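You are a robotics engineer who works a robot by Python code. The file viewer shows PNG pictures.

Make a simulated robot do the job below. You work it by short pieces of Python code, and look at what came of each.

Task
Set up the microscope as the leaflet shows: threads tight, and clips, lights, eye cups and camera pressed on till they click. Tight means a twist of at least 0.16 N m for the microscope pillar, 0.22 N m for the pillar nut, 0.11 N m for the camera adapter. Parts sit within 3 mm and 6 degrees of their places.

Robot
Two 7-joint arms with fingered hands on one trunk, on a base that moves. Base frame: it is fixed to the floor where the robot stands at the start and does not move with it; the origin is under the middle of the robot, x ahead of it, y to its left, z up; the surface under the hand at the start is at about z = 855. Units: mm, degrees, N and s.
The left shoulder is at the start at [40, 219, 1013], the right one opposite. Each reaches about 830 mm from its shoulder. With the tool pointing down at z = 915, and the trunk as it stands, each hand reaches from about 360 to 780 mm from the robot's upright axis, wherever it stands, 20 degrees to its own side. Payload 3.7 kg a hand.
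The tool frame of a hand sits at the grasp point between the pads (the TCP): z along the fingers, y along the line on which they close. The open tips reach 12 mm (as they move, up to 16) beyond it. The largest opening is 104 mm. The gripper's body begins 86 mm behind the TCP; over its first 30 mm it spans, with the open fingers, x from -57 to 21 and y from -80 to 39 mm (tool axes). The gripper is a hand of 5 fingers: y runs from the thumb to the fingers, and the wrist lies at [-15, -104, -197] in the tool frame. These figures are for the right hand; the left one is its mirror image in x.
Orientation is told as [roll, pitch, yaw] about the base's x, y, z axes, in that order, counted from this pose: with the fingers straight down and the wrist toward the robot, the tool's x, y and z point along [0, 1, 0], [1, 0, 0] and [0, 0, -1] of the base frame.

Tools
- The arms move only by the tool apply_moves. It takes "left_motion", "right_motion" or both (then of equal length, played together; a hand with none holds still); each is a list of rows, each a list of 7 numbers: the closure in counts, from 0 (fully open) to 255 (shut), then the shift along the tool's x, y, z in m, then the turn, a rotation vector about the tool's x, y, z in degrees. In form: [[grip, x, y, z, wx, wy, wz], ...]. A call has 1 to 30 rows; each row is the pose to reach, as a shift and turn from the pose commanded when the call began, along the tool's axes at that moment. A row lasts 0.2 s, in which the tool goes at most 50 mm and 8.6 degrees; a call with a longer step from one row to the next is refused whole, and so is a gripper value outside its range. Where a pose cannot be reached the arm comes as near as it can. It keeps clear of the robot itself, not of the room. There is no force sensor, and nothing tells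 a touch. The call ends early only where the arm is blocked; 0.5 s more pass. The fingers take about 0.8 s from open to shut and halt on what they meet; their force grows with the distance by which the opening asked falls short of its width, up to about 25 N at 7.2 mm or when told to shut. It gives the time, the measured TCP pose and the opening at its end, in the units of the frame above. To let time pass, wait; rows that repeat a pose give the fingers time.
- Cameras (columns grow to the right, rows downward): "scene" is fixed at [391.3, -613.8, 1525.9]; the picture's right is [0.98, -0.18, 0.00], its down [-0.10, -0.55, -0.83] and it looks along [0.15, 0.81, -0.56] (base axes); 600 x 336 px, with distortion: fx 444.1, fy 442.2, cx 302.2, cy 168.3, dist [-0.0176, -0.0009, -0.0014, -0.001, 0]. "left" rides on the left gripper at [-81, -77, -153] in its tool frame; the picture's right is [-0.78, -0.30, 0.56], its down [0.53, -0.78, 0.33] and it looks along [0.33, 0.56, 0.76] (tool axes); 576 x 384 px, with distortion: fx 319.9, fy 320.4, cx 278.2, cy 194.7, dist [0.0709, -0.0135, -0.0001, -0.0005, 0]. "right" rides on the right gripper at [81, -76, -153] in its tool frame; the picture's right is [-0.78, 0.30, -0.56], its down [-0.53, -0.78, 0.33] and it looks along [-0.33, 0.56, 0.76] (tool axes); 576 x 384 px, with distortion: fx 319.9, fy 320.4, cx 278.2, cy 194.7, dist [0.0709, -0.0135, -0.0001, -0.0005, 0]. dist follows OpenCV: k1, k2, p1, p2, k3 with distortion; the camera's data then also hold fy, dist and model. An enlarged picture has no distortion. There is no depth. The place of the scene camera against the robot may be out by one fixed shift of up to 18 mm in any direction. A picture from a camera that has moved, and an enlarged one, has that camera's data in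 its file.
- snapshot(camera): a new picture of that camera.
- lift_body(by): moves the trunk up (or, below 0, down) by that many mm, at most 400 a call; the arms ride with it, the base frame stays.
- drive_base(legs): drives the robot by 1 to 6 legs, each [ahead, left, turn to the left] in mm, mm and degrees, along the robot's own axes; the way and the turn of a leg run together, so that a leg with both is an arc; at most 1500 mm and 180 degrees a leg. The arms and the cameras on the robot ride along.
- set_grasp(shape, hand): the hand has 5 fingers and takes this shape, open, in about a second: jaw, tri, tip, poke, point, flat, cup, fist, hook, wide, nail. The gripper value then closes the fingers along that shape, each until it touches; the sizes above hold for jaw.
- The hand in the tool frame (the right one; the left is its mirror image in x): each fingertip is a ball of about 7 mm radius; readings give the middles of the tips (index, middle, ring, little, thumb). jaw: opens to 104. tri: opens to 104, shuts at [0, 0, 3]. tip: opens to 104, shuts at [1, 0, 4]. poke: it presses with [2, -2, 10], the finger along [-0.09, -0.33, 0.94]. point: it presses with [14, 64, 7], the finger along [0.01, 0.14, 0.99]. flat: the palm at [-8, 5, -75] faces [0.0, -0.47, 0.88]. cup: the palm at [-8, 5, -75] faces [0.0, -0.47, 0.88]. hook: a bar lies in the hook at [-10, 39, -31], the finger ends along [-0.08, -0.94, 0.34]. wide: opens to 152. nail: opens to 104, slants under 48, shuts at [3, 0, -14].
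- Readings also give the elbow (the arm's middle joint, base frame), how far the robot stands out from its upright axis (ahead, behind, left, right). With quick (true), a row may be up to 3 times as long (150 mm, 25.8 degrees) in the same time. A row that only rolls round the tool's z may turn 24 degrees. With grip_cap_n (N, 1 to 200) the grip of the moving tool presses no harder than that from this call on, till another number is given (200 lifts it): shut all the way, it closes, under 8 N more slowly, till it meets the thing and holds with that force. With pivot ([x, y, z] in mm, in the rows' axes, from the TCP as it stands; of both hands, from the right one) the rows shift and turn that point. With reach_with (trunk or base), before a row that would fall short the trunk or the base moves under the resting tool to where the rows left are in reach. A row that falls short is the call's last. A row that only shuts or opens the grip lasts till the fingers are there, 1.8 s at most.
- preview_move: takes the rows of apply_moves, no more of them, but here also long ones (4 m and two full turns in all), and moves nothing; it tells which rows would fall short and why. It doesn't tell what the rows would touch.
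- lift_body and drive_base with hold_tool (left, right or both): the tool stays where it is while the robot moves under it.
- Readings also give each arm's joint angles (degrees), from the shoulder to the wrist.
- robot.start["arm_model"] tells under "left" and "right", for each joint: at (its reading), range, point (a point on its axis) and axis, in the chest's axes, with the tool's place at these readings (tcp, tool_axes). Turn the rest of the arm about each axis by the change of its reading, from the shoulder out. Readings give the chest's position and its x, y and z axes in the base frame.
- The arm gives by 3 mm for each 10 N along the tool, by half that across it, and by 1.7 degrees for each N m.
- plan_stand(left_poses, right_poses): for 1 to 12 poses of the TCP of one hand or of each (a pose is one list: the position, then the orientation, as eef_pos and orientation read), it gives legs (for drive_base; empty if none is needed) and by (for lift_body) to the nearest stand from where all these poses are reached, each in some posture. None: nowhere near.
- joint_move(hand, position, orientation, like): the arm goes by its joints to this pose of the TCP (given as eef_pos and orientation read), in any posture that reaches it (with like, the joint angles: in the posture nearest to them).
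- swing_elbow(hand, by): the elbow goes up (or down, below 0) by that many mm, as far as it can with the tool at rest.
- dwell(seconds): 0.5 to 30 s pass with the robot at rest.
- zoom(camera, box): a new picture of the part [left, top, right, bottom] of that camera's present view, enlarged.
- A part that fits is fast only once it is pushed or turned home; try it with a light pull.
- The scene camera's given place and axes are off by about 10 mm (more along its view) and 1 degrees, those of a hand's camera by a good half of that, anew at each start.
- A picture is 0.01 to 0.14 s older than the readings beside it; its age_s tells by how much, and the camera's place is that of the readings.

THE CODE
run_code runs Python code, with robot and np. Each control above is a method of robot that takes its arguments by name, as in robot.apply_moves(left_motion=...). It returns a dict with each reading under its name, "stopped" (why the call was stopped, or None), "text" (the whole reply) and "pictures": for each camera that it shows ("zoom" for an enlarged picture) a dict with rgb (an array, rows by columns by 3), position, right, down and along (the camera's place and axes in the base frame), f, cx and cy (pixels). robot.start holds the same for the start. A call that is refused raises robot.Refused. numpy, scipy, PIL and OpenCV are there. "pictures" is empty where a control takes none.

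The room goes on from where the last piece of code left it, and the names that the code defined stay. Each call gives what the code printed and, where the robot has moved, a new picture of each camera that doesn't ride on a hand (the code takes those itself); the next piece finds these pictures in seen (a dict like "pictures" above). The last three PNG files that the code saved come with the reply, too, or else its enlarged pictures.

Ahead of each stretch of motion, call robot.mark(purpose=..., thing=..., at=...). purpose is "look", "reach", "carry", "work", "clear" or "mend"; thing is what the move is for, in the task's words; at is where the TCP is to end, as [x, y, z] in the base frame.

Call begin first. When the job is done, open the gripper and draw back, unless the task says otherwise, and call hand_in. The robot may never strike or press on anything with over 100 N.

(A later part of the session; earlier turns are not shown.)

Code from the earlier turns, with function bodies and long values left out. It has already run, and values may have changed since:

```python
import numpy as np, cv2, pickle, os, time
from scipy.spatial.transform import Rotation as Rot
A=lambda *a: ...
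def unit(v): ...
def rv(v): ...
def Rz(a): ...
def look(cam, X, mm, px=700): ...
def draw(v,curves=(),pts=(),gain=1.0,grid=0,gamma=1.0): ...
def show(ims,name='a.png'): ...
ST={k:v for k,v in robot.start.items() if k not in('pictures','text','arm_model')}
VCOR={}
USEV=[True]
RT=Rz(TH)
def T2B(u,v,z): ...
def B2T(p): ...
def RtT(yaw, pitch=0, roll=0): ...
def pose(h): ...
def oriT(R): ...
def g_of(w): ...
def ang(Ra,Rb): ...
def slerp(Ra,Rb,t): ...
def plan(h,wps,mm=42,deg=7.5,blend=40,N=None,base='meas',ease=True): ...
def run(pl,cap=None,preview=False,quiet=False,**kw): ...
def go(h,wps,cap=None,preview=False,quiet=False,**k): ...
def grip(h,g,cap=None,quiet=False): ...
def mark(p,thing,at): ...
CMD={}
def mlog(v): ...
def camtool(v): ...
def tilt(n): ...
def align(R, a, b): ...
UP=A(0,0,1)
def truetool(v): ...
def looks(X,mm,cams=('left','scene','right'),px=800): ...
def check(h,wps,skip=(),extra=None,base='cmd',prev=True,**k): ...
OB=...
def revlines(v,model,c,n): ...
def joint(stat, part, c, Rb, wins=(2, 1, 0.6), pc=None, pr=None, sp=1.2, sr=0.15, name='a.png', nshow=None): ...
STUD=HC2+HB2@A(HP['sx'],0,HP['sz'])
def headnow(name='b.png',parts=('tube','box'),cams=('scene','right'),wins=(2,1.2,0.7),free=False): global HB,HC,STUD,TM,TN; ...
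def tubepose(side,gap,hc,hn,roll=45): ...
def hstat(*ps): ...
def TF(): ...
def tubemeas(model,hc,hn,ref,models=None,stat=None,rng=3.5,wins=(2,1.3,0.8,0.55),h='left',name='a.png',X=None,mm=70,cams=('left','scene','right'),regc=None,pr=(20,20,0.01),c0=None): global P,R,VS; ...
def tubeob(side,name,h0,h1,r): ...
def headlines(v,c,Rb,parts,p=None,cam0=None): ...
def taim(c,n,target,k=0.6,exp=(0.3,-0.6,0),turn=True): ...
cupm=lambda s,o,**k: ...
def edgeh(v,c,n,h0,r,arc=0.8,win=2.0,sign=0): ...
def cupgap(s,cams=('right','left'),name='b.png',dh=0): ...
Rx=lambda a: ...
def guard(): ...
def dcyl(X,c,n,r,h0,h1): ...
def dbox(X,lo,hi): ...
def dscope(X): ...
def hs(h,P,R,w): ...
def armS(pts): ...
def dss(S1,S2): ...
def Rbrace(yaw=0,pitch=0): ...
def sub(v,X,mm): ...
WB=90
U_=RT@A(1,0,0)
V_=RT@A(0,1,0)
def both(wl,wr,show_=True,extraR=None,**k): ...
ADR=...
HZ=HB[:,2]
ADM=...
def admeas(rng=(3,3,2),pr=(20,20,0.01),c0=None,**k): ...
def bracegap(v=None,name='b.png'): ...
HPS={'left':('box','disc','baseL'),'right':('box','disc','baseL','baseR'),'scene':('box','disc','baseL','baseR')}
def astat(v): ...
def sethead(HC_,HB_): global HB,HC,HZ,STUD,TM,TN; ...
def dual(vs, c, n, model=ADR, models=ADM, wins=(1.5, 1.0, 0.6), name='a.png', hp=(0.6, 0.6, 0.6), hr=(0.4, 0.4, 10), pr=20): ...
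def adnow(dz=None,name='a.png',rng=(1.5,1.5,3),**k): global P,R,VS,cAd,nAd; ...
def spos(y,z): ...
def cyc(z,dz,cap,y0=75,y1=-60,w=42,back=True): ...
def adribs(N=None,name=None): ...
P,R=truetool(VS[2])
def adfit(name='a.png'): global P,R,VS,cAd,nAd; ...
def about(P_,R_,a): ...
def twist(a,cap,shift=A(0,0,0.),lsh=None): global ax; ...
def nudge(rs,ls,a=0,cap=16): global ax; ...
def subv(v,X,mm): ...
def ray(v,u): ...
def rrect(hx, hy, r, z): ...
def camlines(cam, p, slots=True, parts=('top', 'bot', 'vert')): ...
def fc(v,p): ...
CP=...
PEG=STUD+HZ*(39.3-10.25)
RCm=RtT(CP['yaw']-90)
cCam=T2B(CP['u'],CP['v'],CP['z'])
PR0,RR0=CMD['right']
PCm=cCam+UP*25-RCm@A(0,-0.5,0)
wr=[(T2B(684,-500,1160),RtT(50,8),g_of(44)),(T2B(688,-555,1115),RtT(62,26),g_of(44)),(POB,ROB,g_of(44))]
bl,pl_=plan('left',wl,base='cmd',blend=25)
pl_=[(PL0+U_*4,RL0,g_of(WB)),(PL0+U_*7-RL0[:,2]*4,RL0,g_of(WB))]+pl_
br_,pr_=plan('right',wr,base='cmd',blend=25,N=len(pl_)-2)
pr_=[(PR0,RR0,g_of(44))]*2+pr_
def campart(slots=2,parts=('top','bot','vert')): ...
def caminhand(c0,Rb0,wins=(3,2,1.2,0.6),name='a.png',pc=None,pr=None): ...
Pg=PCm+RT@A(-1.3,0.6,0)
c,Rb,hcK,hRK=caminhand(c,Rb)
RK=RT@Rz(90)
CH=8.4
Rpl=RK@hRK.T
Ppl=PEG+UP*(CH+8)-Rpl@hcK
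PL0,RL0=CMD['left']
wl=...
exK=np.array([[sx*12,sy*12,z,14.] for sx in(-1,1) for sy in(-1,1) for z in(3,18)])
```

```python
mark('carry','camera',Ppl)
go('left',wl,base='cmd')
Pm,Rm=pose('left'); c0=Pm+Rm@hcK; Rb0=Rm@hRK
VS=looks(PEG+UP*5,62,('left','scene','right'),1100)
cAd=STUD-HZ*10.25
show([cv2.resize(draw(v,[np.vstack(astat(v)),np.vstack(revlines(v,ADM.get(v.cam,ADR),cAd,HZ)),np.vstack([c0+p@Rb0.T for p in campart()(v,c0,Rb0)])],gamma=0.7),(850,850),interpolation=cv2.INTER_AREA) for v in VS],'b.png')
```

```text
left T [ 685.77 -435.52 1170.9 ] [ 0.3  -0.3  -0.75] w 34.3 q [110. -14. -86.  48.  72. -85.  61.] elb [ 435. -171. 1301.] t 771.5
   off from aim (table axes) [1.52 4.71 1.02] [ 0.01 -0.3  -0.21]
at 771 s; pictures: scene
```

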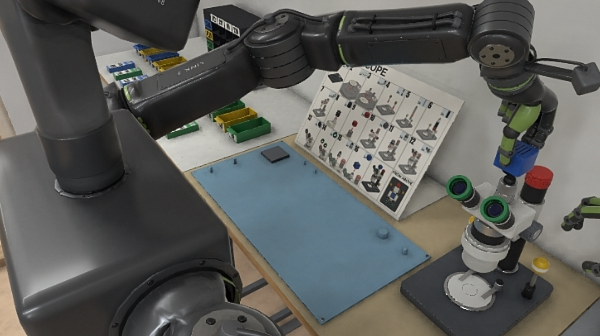

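View /workdir/runs/start0/b.png

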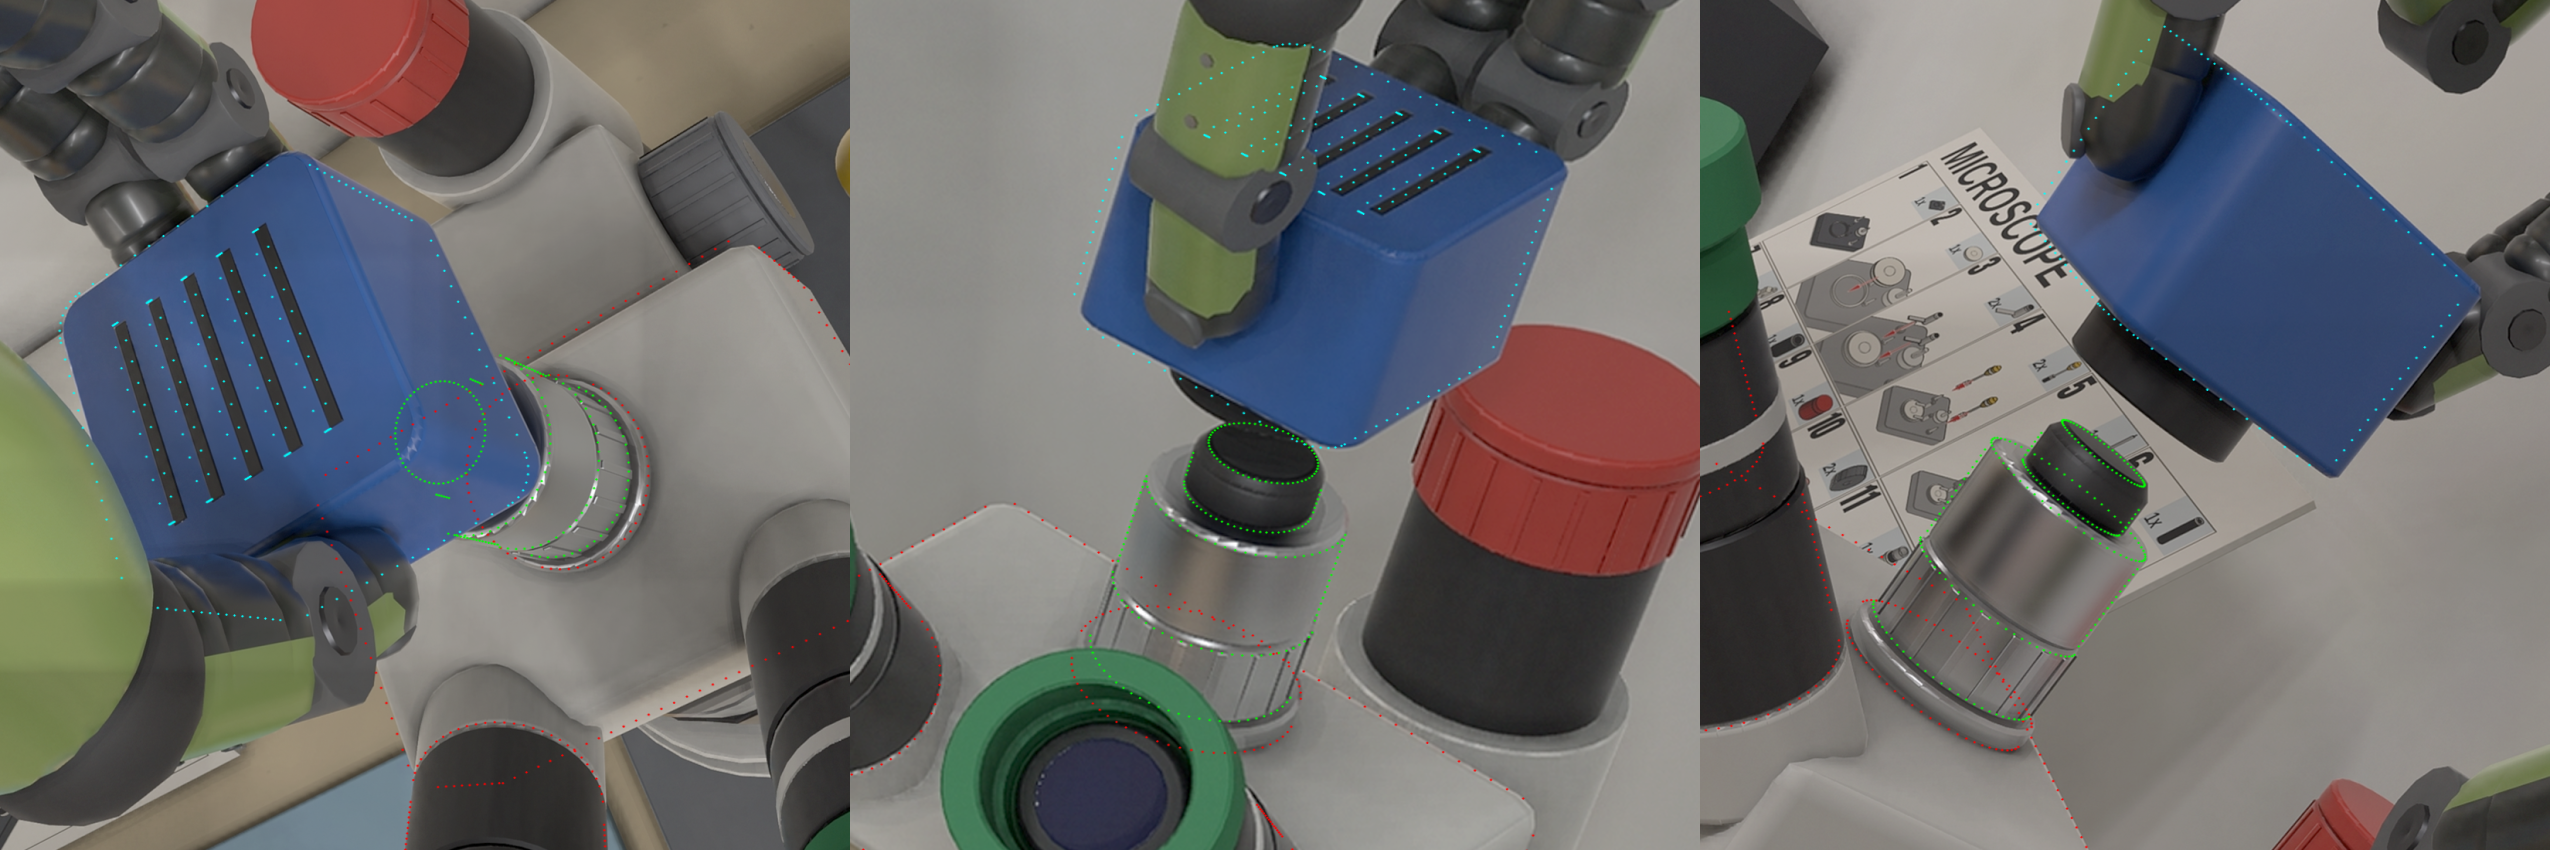

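```python
ADM2={'left':[('c',12.8,14.3,'near'),('c',0.5,14.5,'near')],
      'scene':[('c',39.3,7.5,'near'),('c',31.4,8.9,'near'),('c',30.8,14,'near'),('c',12.8,14.3,'near'),('l',14,29,14),('l',32,36,8.9)],
      'right':[('c',39.3,7.5,'far'),('c',31.4,8.9,'near'),('c',30.8,14,'near'),('c',12.8,14.3,'near'),('c',0.5,14.5,'near'),('l',14,29,14),('l',32,36,8.9)]}
HPS.update(left=('box','disc','baseL','baseR'),right=('box','disc','baseR'))
cAd,nAd=dual(VS,cAd,HZ,models=ADM2,wins=(2.5,1.5,1.0,0.6),hp=(3,3,1),hr=(1,1,20),name='b.png')
PEG=cAd+nAd*39.3
def kstat(v): return astat(v)+revlines(v,ADM2[v.cam],cAd,nAd)
COL=12.8
def kpart(v,c,Rb):
    out=camlines(Rb.T@(v.p0-c),CP,slots=2 if v.cam!='right' else 0)
    if v.cam=='right': out+=[(p-c)@Rb for p in revlines(v,[('l',-7,-1.5,COL)],c,Rb[:,2])]
    return out
def kmeas(name='a.png',wins=(3,2,1.2,0.8,0.55),fresh=True,c0=None):
    global VS,P,R,hcK,hRK
    if fresh: VS=looks(PEG+UP*5,62,('left','scene','right'),1100)
    Pq,Rq=camtool(VS[0]); c,Rb=joint([(v,kstat) for v in VS if v.cam!='scene'],[(v,kpart) for v in VS],Pq+Rq@hcK if c0 is None else c0,Rq@hRK,wins=wins,sp=2.0,name=name)
    P,R=truetool(VS[0]); b=c-Rb[:,2]*CH; d=b-PEG
    print('collar from peg top',B2T(d-nAd*(d@nAd))[:2],round(d@nAd,2),'tilt',tilt(Rb[:,2])-tilt(nAd),'yaw',round(Rot.from_matrix(RT.T@Rb@RK.T@RT).as_rotvec(degrees=True)[2],2),'in hand',R.T@(c-P),'give',B2T(P-CMD['left'][0]),B2T(pose('left')[0]-CMD['left'][0])); return c,Rb
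c,Rb=kmeas(fresh=False)
```

```text
lH 132/165 lP 24/49 sH 91/124 sP 92/159 rH 78/111 rP 118/173
head: spigot [-0.68  1.64  0.61] turn [-0.07  0.29 -0.43] | part from stud top [-0.98 -0.3 ] -9.86 tilt [0.04 0.07]
   lS 137/220 rS 209/289 lP 203/213 sP 162/185 rP 59/104 [('left', [-0.28, -0.17, 1.2, 0.11, -0.02, 0.04]), ('right', [-0.61, -0.56, 1.59, 0.06, 0.04, -0.05])]
collar from peg top [1.87 2.8 ] 9.34 tilt [-0.32  0.03] yaw 1.03 in hand [-1.59 -2.54 23.97] give [2.03 3.96 1.49] [1.52 4.71 1.02]
at 771 s; pictures: a.png
```

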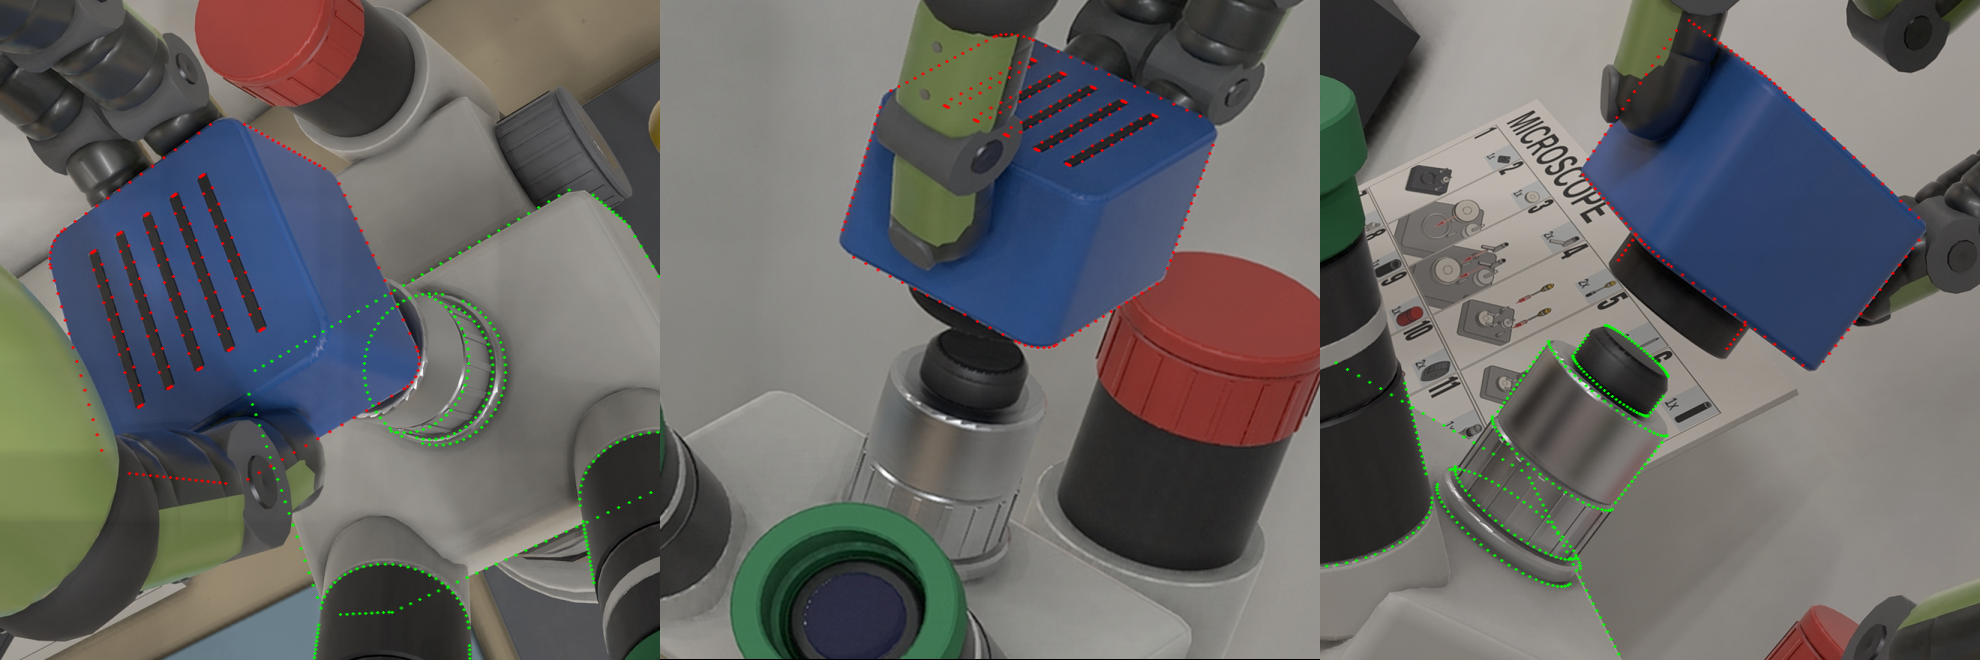

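View /workdir/runs/start0/a.png

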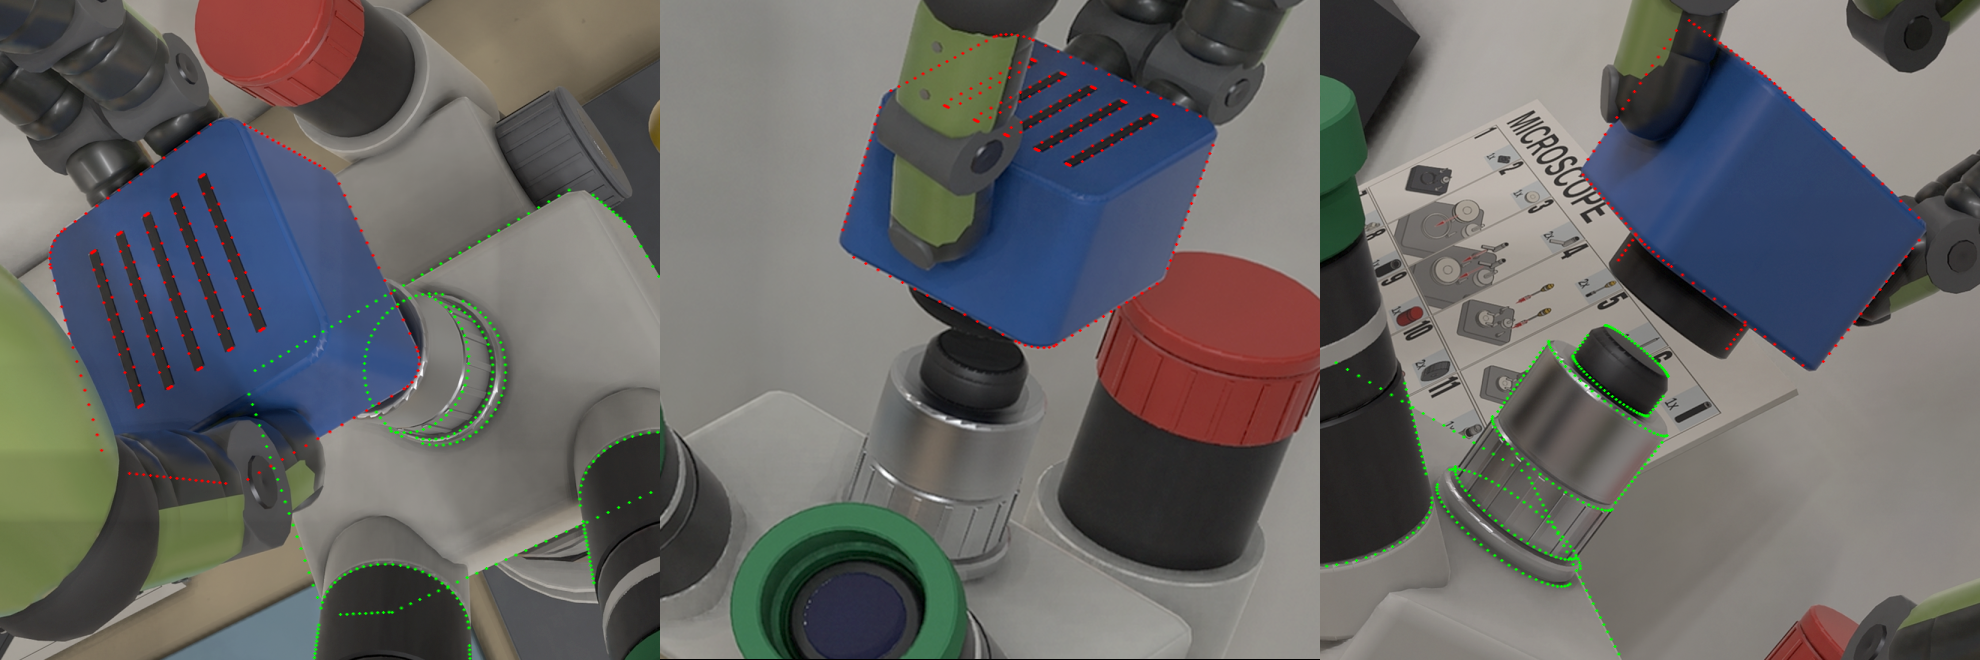

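```python
COL=14.2
def kaim(c,Rb,gap,relax=A(0,0,0.),turn=True):
    Pc_,Rc_=CMD['left']; Rt2=align(RK@Rz(-0.2),UP,nAd) if False else rv(np.degrees(np.cross(UP,nAd)))@RK@Rz(-0.2)
    Q=Rt2@Rb.T if turn else np.eye(3); b=c-Rb[:,2]*CH
    Pn=PEG+nAd*gap-Q@(b-P); return (Pc_+(Pn-P)+relax,Q@Rc_)
w=kaim(c,Rb,3.0,relax=RT@A(0.6,1.8,0.3)); print(B2T(w[0]-CMD['left'][0]),ang(w[1],CMD['left'][1]))
mark('carry','camera',w[0])
go('left',[w],base='cmd',mm=2.2)
c,Rb=kmeas()
```

```text
[-1.09 -1.09 -6.03] 1.2672623918464534
left T [ 683.92 -438.08 1163.4 ] [ 0.1   0.3  -1.65] w 34.0 q [110. -14. -86.  48.  72. -84.  61.] elb [ 435. -170. 1297.] t 772.6
   off from aim (table axes) [ 0.77  3.24 -0.44] [-0.21 -0.01  0.12]
   lS 152/206 rS 194/275 lP 208/217 sP 172/187 rP 66/82 [('left', [-1.22, -0.75, 0.18, 0.19, -0.01, -0.08]), ('right', [-0.34, -0.6, 0.33, 0.04, 0.01, -0.02])]
collar from peg top [ 0.95 -0.  ] 1.97 tilt [ 0.36 -0.03] yaw -0.08 in hand [-1.24 -2.21 24.24] give [2.26 1.86 0.4 ] [ 0.77  3.24 -0.44]
at 773 s; pictures: scene, a.png
```

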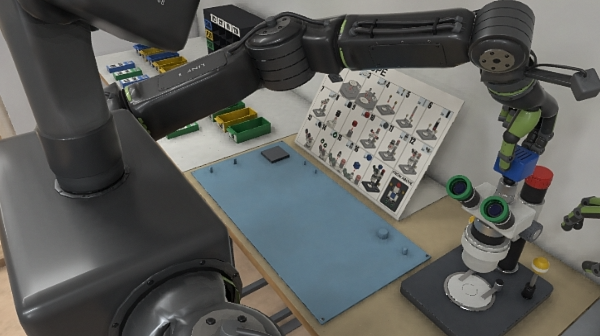

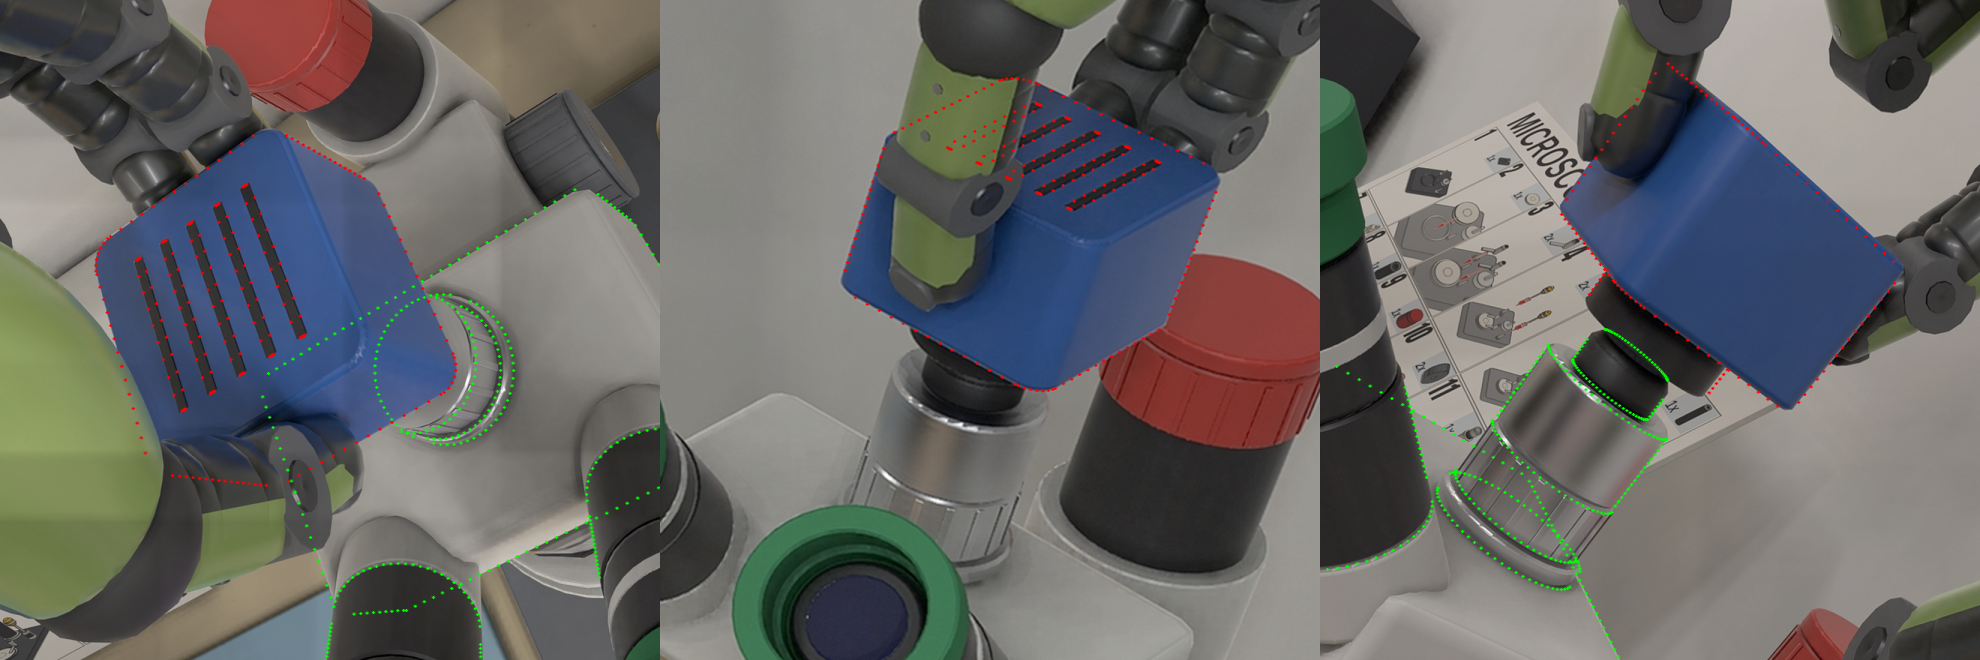

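```python
def sil(v,c,n,h0,h1,r,win=2.0):
    w=v.pose()[0]-c; d=unit(np.cross(n,w)); g=cv2.GaussianBlur(((v.img/255.)**0.6).astype('f4'),(0,0),1.2); out=[]
    for s in(-1,1):
        rs=np.arange(r-win,r+win,0.03); hs_=np.linspace(h0,h1,9)
        S=lambda e:(lambda u:cv2.remap(g,u[...,0],u[...,1],1))(v.proj(c+hs_[None,:,None]*n+(s*(rs+e))[:,None,None]*d).astype('f4'))
        D=np.linalg.norm((S(0.12)-S(-0.12)).mean(1),axis=-1); out.append(s*rs[D.argmax()])
    return round((out[0]+out[1])/2,2),round((out[1]-out[0])/2,2),B2T(d).round(2)
def silcheck(c,Rb,name='b.png'):
    ims=[]
    for cam in('right','scene'):
        v=look(cam,PEG+UP*2,30,1000); ims.append(draw(v,gamma=0.55)); g=(c-PEG)@nAd
        print(cam,'peg',sil(v,PEG,nAd,-6.5,-4,8.9,1.5)[:2],'body',sil(v,PEG,nAd,-22,-11,14,1.5)[:2],'collar',sil(v,PEG,nAd,g-7.2,g-(2.5 if cam=='right' else 6),14,2.0),'box',sil(v,PEG,nAd,g+3,g+14,(lambda d:17*(abs(d[0])+abs(d[1]))+5)(B2T(unit(np.cross(nAd,v.p0-PEG)))),3)[:2])
    show(ims,name)
silcheck(c,Rb)
```

```text
right peg (np.float64(0.03), np.float64(8.96)) body (np.float64(0.03), np.float64(13.94)) collar (np.float64(0.57), np.float64(13.95), array([ 0.88, -0.47, -0.  ])) box (np.float64(-0.35), np.float64(29.86))
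scene peg (np.float64(0.02), np.float64(8.92)) body (np.float64(0.01), np.float64(13.92)) collar (np.float64(0.43), np.float64(13.57), array([ 0.41, -0.91, -0.  ])) box (np.float64(-1.31), np.float64(25.99))
at 773 s; pictures: b.png
```

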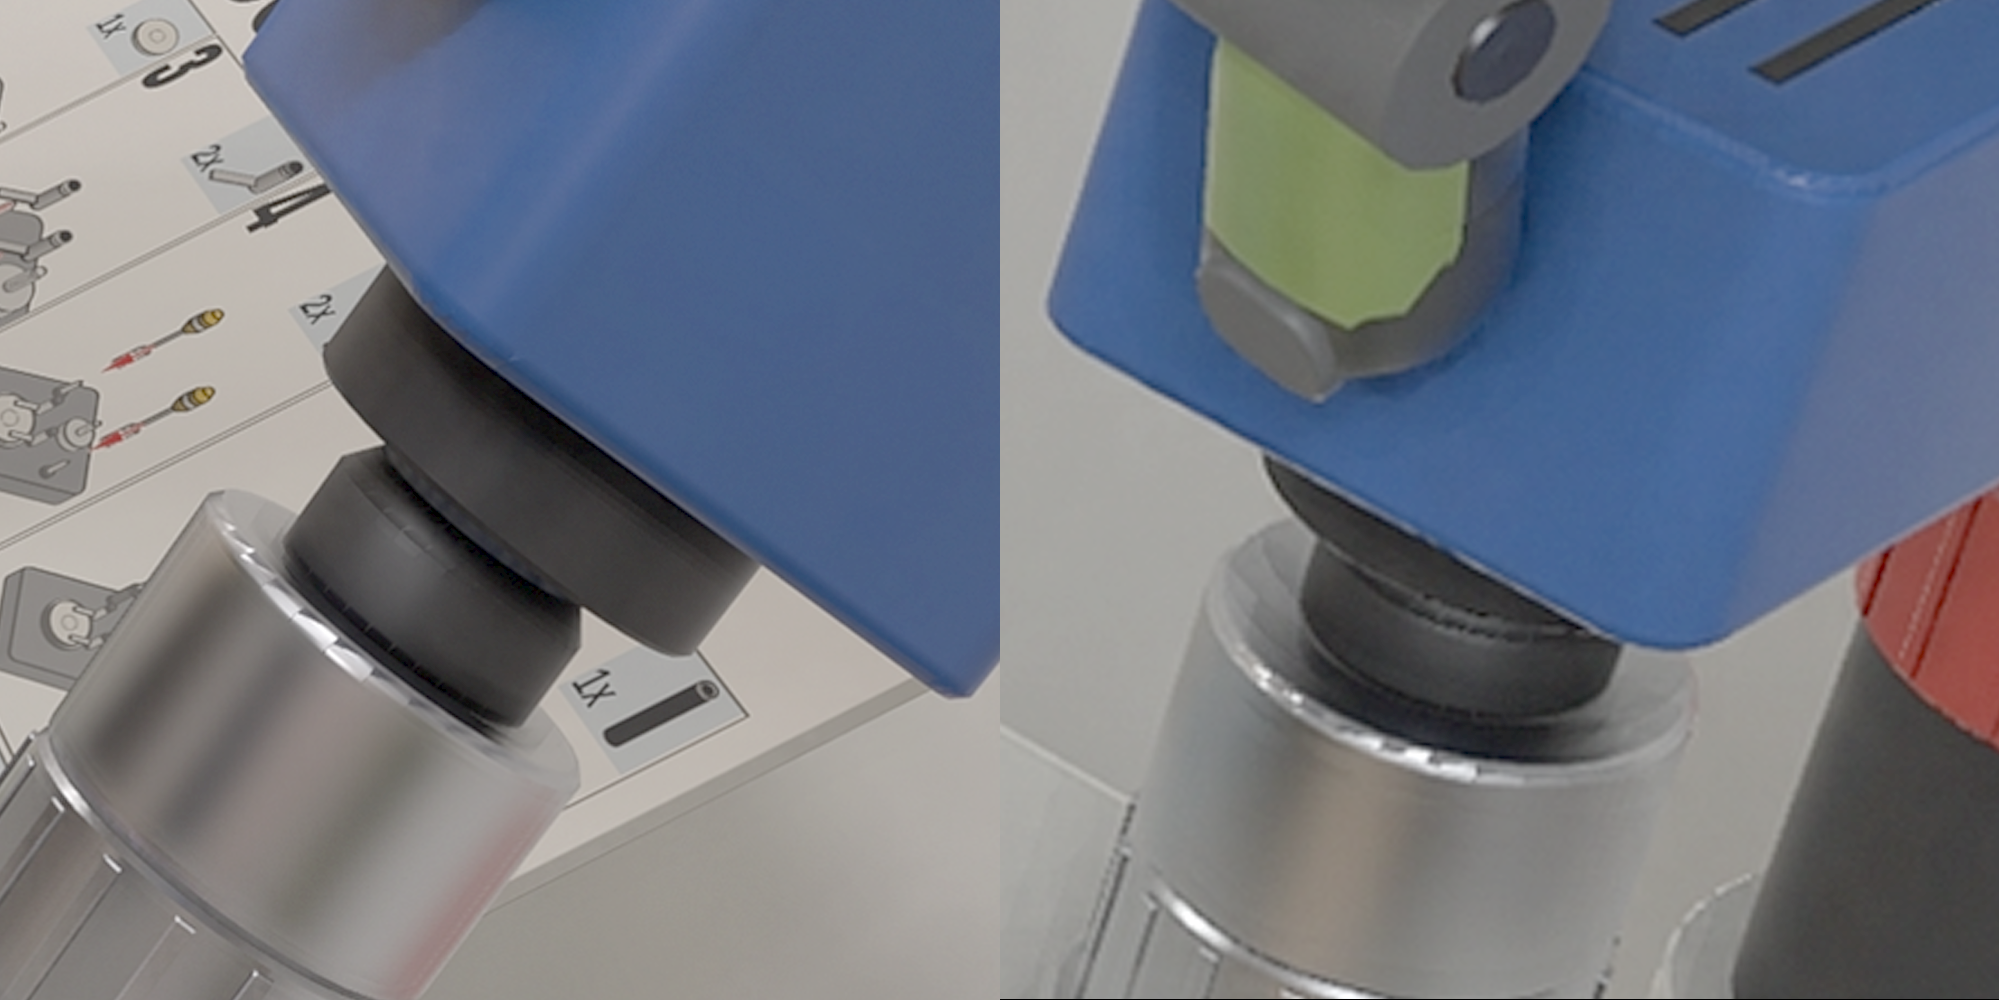

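View /workdir/runs/start0/b.png

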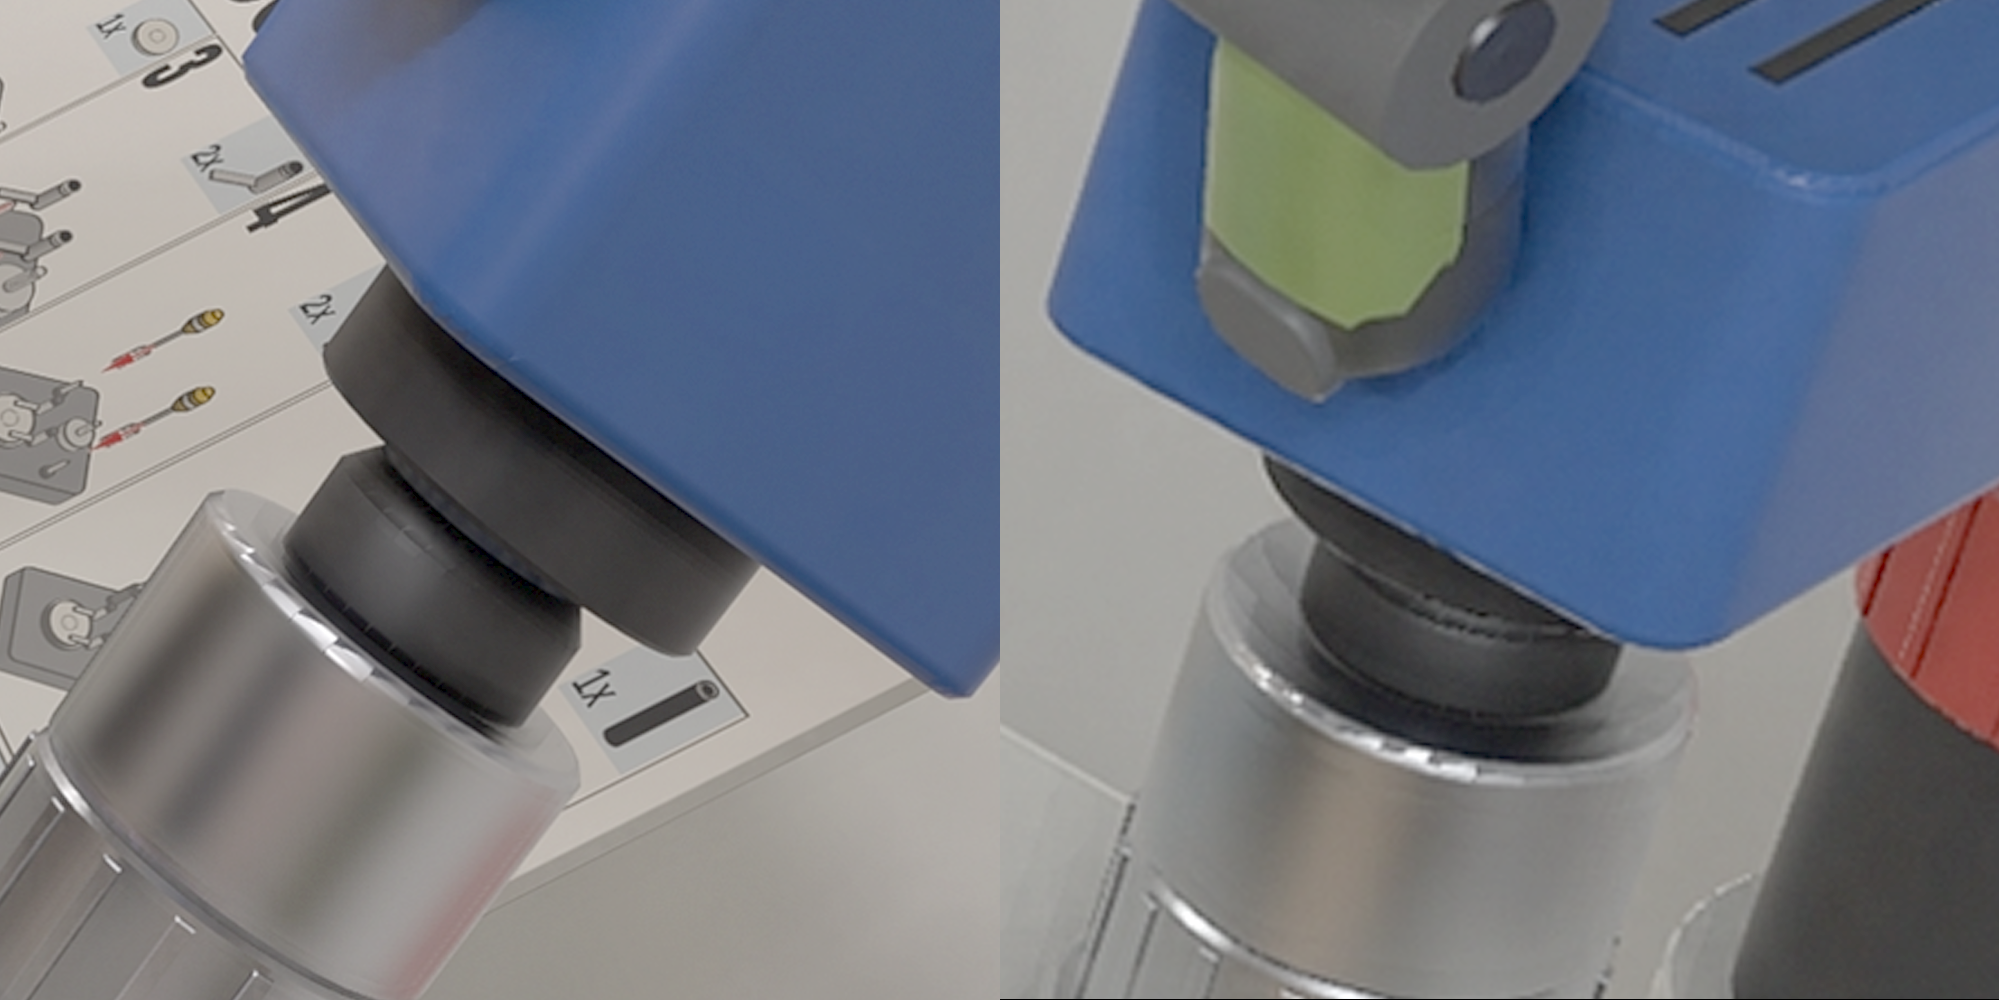

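```python
COL=13.95
Pc_,Rc_=CMD['left']
t1=Pc_+RT@A(-0.55,0.3,-0.8); t2=t1-UP*3.7
mark('carry','camera',t2)
go('left',[(t1,Rc_),(t2,Rc_)],base='cmd',mm=1.3,blend=0.3)
c,Rb=kmeas()
```

```text
left T [ 682.89 -439.36 1158.1 ] [ 0.1   0.4  -1.55] w 33.9 q [109. -14. -86.  49.  72. -84.  62.] elb [ 439. -168. 1293.] t 774.2
   off from aim (table axes) [ 0.29  1.66 -1.24] [-0.2   0.09  0.22]
   lS 140/215 rS 141/280 lP 207/216 sP 169/186 rP 67/108 [('left', [-0.54, -0.57, 0.37, 0.21, 0.03, -0.01]), ('right', [-1.03, -0.76, 2.48, 0.04, 0.07, 0.04])]
collar from peg top [ 0.02 -0.26] -3.57 tilt [0.39 0.03] yaw -1.21 in hand [-0.94 -2.39 24.08] give [ 2.    0.99 -0.79] [ 0.29  1.66 -1.24]
at 774 s; pictures: scene, a.png
```

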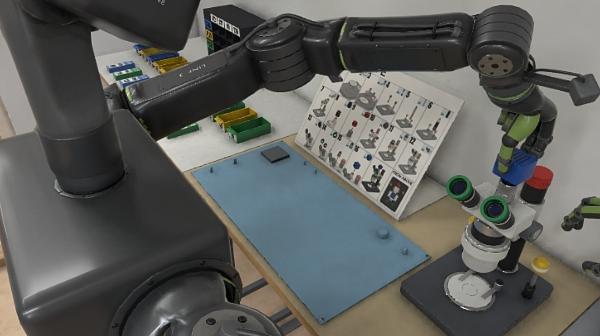

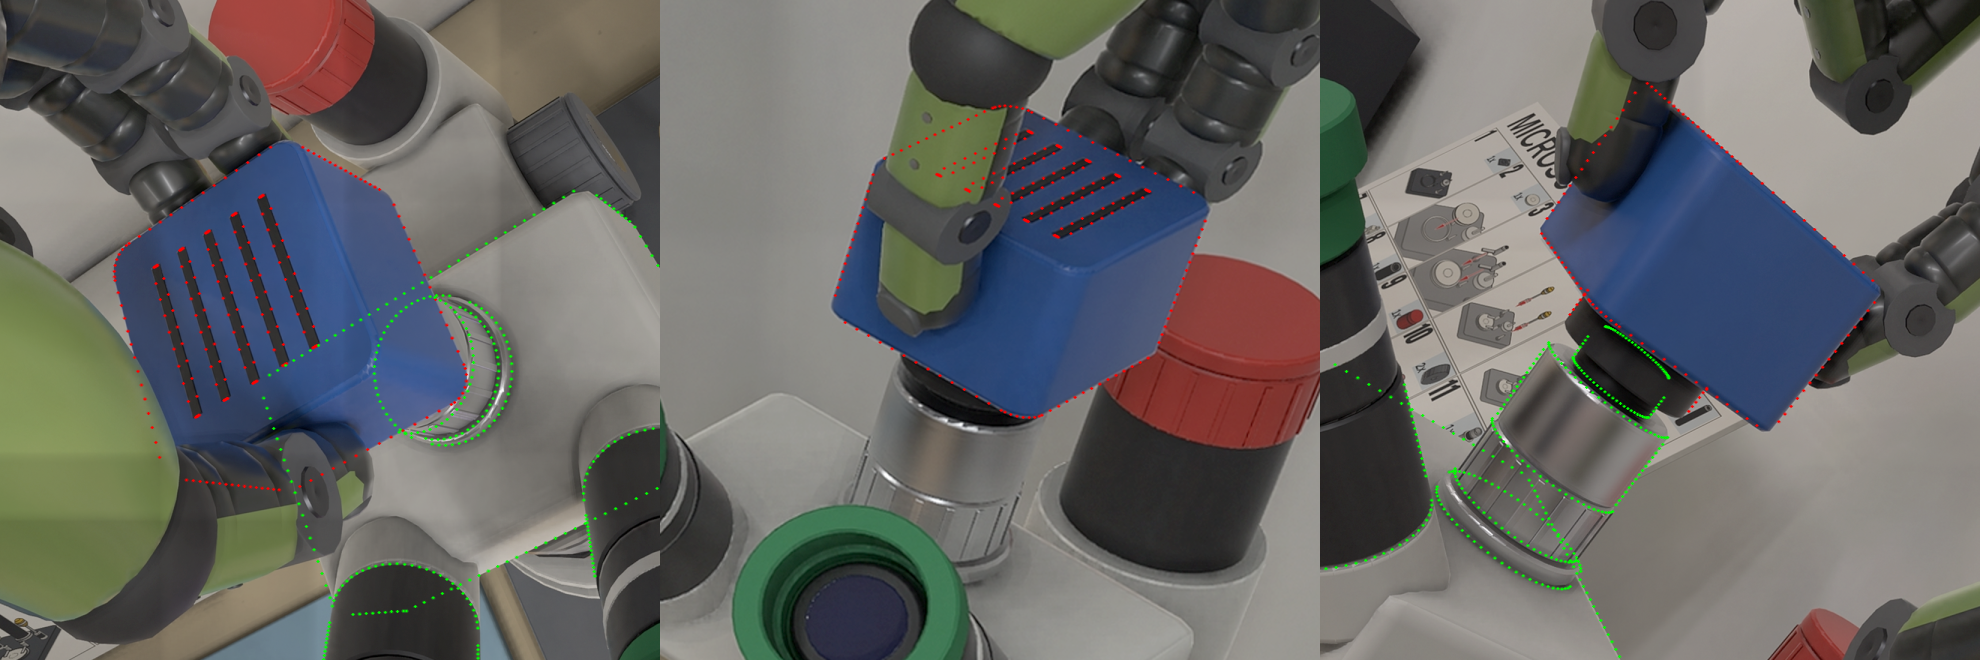

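```python
print('in hand',np.degrees(np.arctan2((R.T@Rb)[1,0],(R.T@Rb)[0,0])),'hand yaw seen',oriT(R),'read',oriT(pose('left')[1]))
for v in VS[:2]:
    cc,RR=joint([(v,kstat)] if v.cam!='scene' else [],[(v,kpart)],c,Rb,wins=(1,0.6),pr=(0.3,0.3,10),pc=(0.5,0.5,0.5),sp=2.0,name=None); print(v.cam,Rot.from_matrix(RT.T@RR@RK.T@RT).as_rotvec(degrees=True))
def kgap(name='b.png'):
    v=look('right',PEG-UP*6,24,1000); sh=cAd+nAd*30.8
    hsd=edgeh(v,sh,nAd,0,13.95,arc=1.2,win=2.0,sign=-1)
    g=v.img.astype('f4'); v2=v.crop(0,0,v.img.shape[1],v.img.shape[0]); v2.img=np.clip((g[...,2]-g[...,0])*3+20,0,255).astype('uint8')[...,None].repeat(3,2)
    # underside of the box, along its right-hand bottom edge
    Bk=Rb; t=np.linspace(-12,12,25); hs_=np.arange(6,16,0.03); side=-V_; e=Bk[:,0]*np.sign(Bk[:,0]@side); al=Bk[:,1]
    gg=cv2.GaussianBlur(v2.img[...,0].astype('f4'),(0,0),1.2)
    S=lambda d:(lambda u:cv2.remap(gg,u[...,0],u[...,1],1))(v.proj(sh+e*21.8+t[None,:,None]*al+(hs_+d)[:,None,None]*nAd).astype('f4'))
    hb=hs_[(S(0.15)-S(-0.15)).argmax(0)]
    f=lambda x,k:[round(float(np.median(x[i:i+k])),2) for i in range(0,len(x)-k+1,k-1)]
    print('shoulder',f(hsd,9),'box',f(hb,7),'box-shoulder',round(float(np.median(hb)-np.median(hsd)),2)); show([draw(v,gamma=0.5)],name)
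kgap()
```

```text
in hand -0.6063407236535929 hand yaw seen [ 0.18  0.23 -1.82] read [ 0.1   0.4  -1.55]
   lS 150/218 lP 207/216 [('left', [-0.61, -1.43, 0.21, 0.07, 0.05, 0.07])]
left [-0.11  0.76 -1.08]
   sP 169/188 []
scene [-0.14  0.63 -1.54]
shoulder [0.22, -0.05, 0.4, 0.43, 0.82] box [13.41, 13.59, 13.56, 13.32] box-shoulder 13.01
at 774 s; pictures: b.png
```

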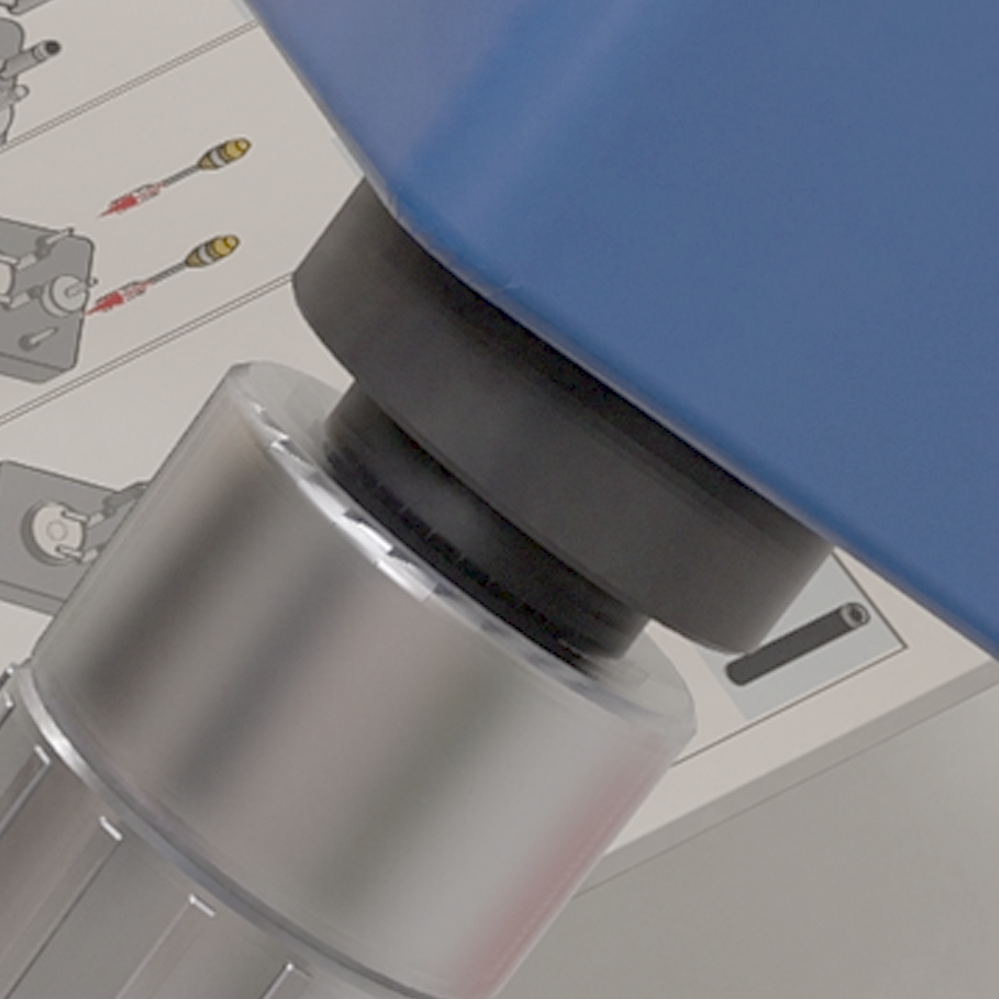

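```python
Pc_,Rc_=CMD['left']; ax=Pc_+Rc_@A(-1,-2.3,0)
p1,r1=about(Pc_,Rc_,0.9)
t2=p1-nAd*3.8
mark('carry','camera',t2)
go('left',[(p1-nAd*1.5,r1),(t2,r1)],base='cmd',mm=1.3,blend=0.3)
c,Rb=kmeas(name=None); kgap()
```

```text
left T [ 683.32 -438.68 1155.7 ] [ 0.3   0.4  -1.05] w 33.8 q [109. -14. -86.  49.  72. -84.  62.] elb [ 440. -169. 1293.] t 775.5
   off from aim (table axes) [0.75 2.31 0.16] [-0.01  0.08 -0.18]
   lS 141/216 rS 164/272 lP 207/217 sP 165/180 rP 63/82 [('left', [-0.08, -2.13, -1.32, 0.19, 0.04, -0.06]), ('right', [-0.31, -0.51, 0.24, 0.02, 0.02, -0.03])]
collar from peg top [0.41 0.26] -6.26 tilt [ 0.37 -0.06] yaw -0.66 in hand [-0.88 -2.26 24.19] give [2.32 1.38 0.43] [0.75 2.31 0.16]
shoulder [0.85, 0.4, 0.76, 0.82, 0.94] box [11.34, 11.61, 11.49, 11.28] box-shoulder 10.64
at 776 s; pictures: scene, b.png
```

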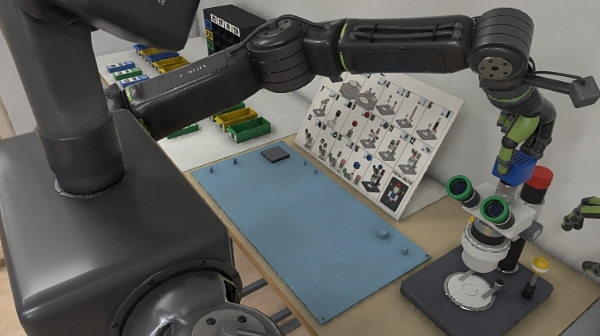

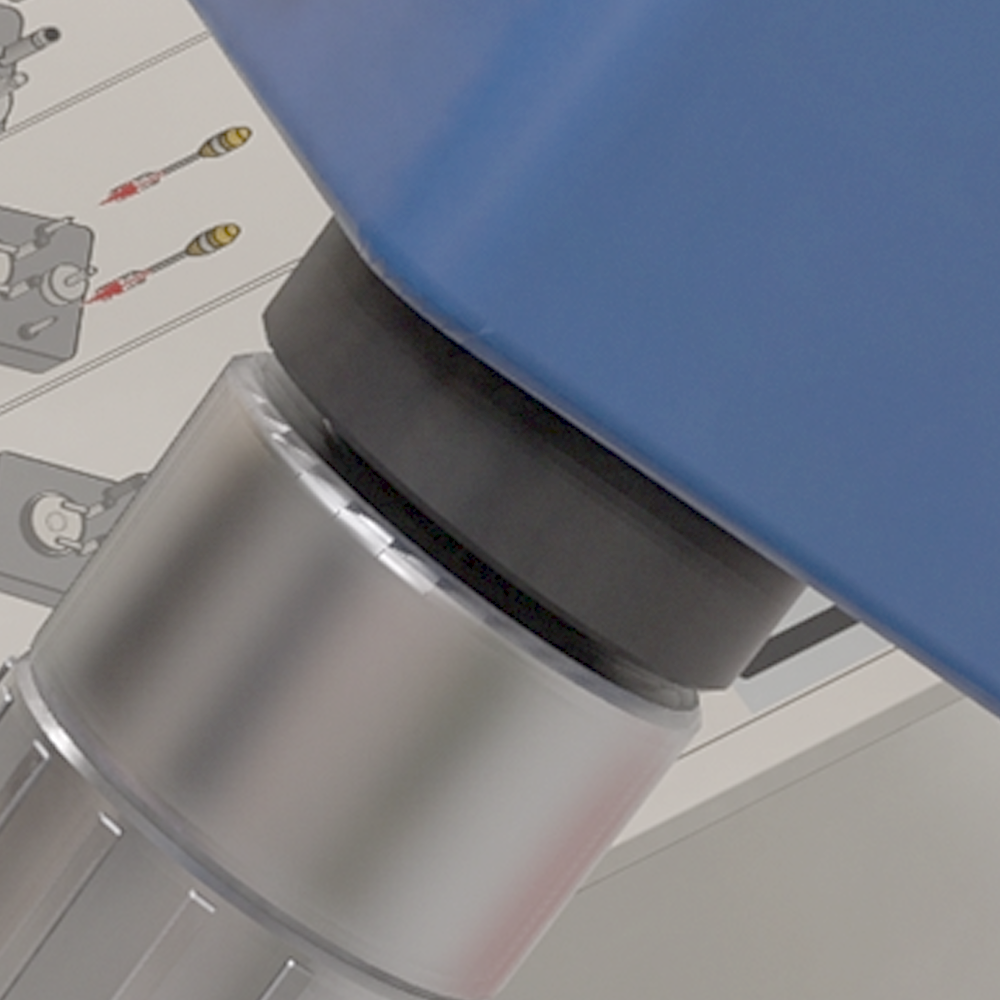

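```python
Pc_,Rc_=CMD['left']
t2=Pc_-nAd*7.0
mark('work','camera',t2)
go('left',[(t2,Rc_,255)],base='cmd',mm=2.0,cap=25)
c,Rb=kmeas(name=None); kgap()
```

```text
left T [ 683.04 -439.76 1153.4 ] [ 0.2   0.   -1.15] w 32.8 q [108. -14. -86.  50.  71. -84.  63.] elb [ 438. -167. 1292.] t 776.6
   off from aim (table axes) [0.51 1.25 4.86] [-0.11 -0.31 -0.28]
   lS 149/215 rS 157/248 lP 208/217 sP 175/180 rP 57/77 [('left', [-0.33, -1.1, -0.3, 0.12, -0.03, 0.02]), ('right', [-0.17, -0.58, -0.05, -0.03, -0.04, -0.01])]
collar from peg top [ 0.44 -0.02] -7.6 tilt [-0.39 -0.07] yaw -1.16 in hand [-0.86 -2.04 23.78] give [1.88 1.14 5.69] [0.51 1.25 4.86]
shoulder [0.79, 0.22, -0.08, -0.05, 0.88] box [9.96, 10.2, 10.14, 9.93] box-shoulder 9.74
at 777 s; pictures: scene, b.png
```

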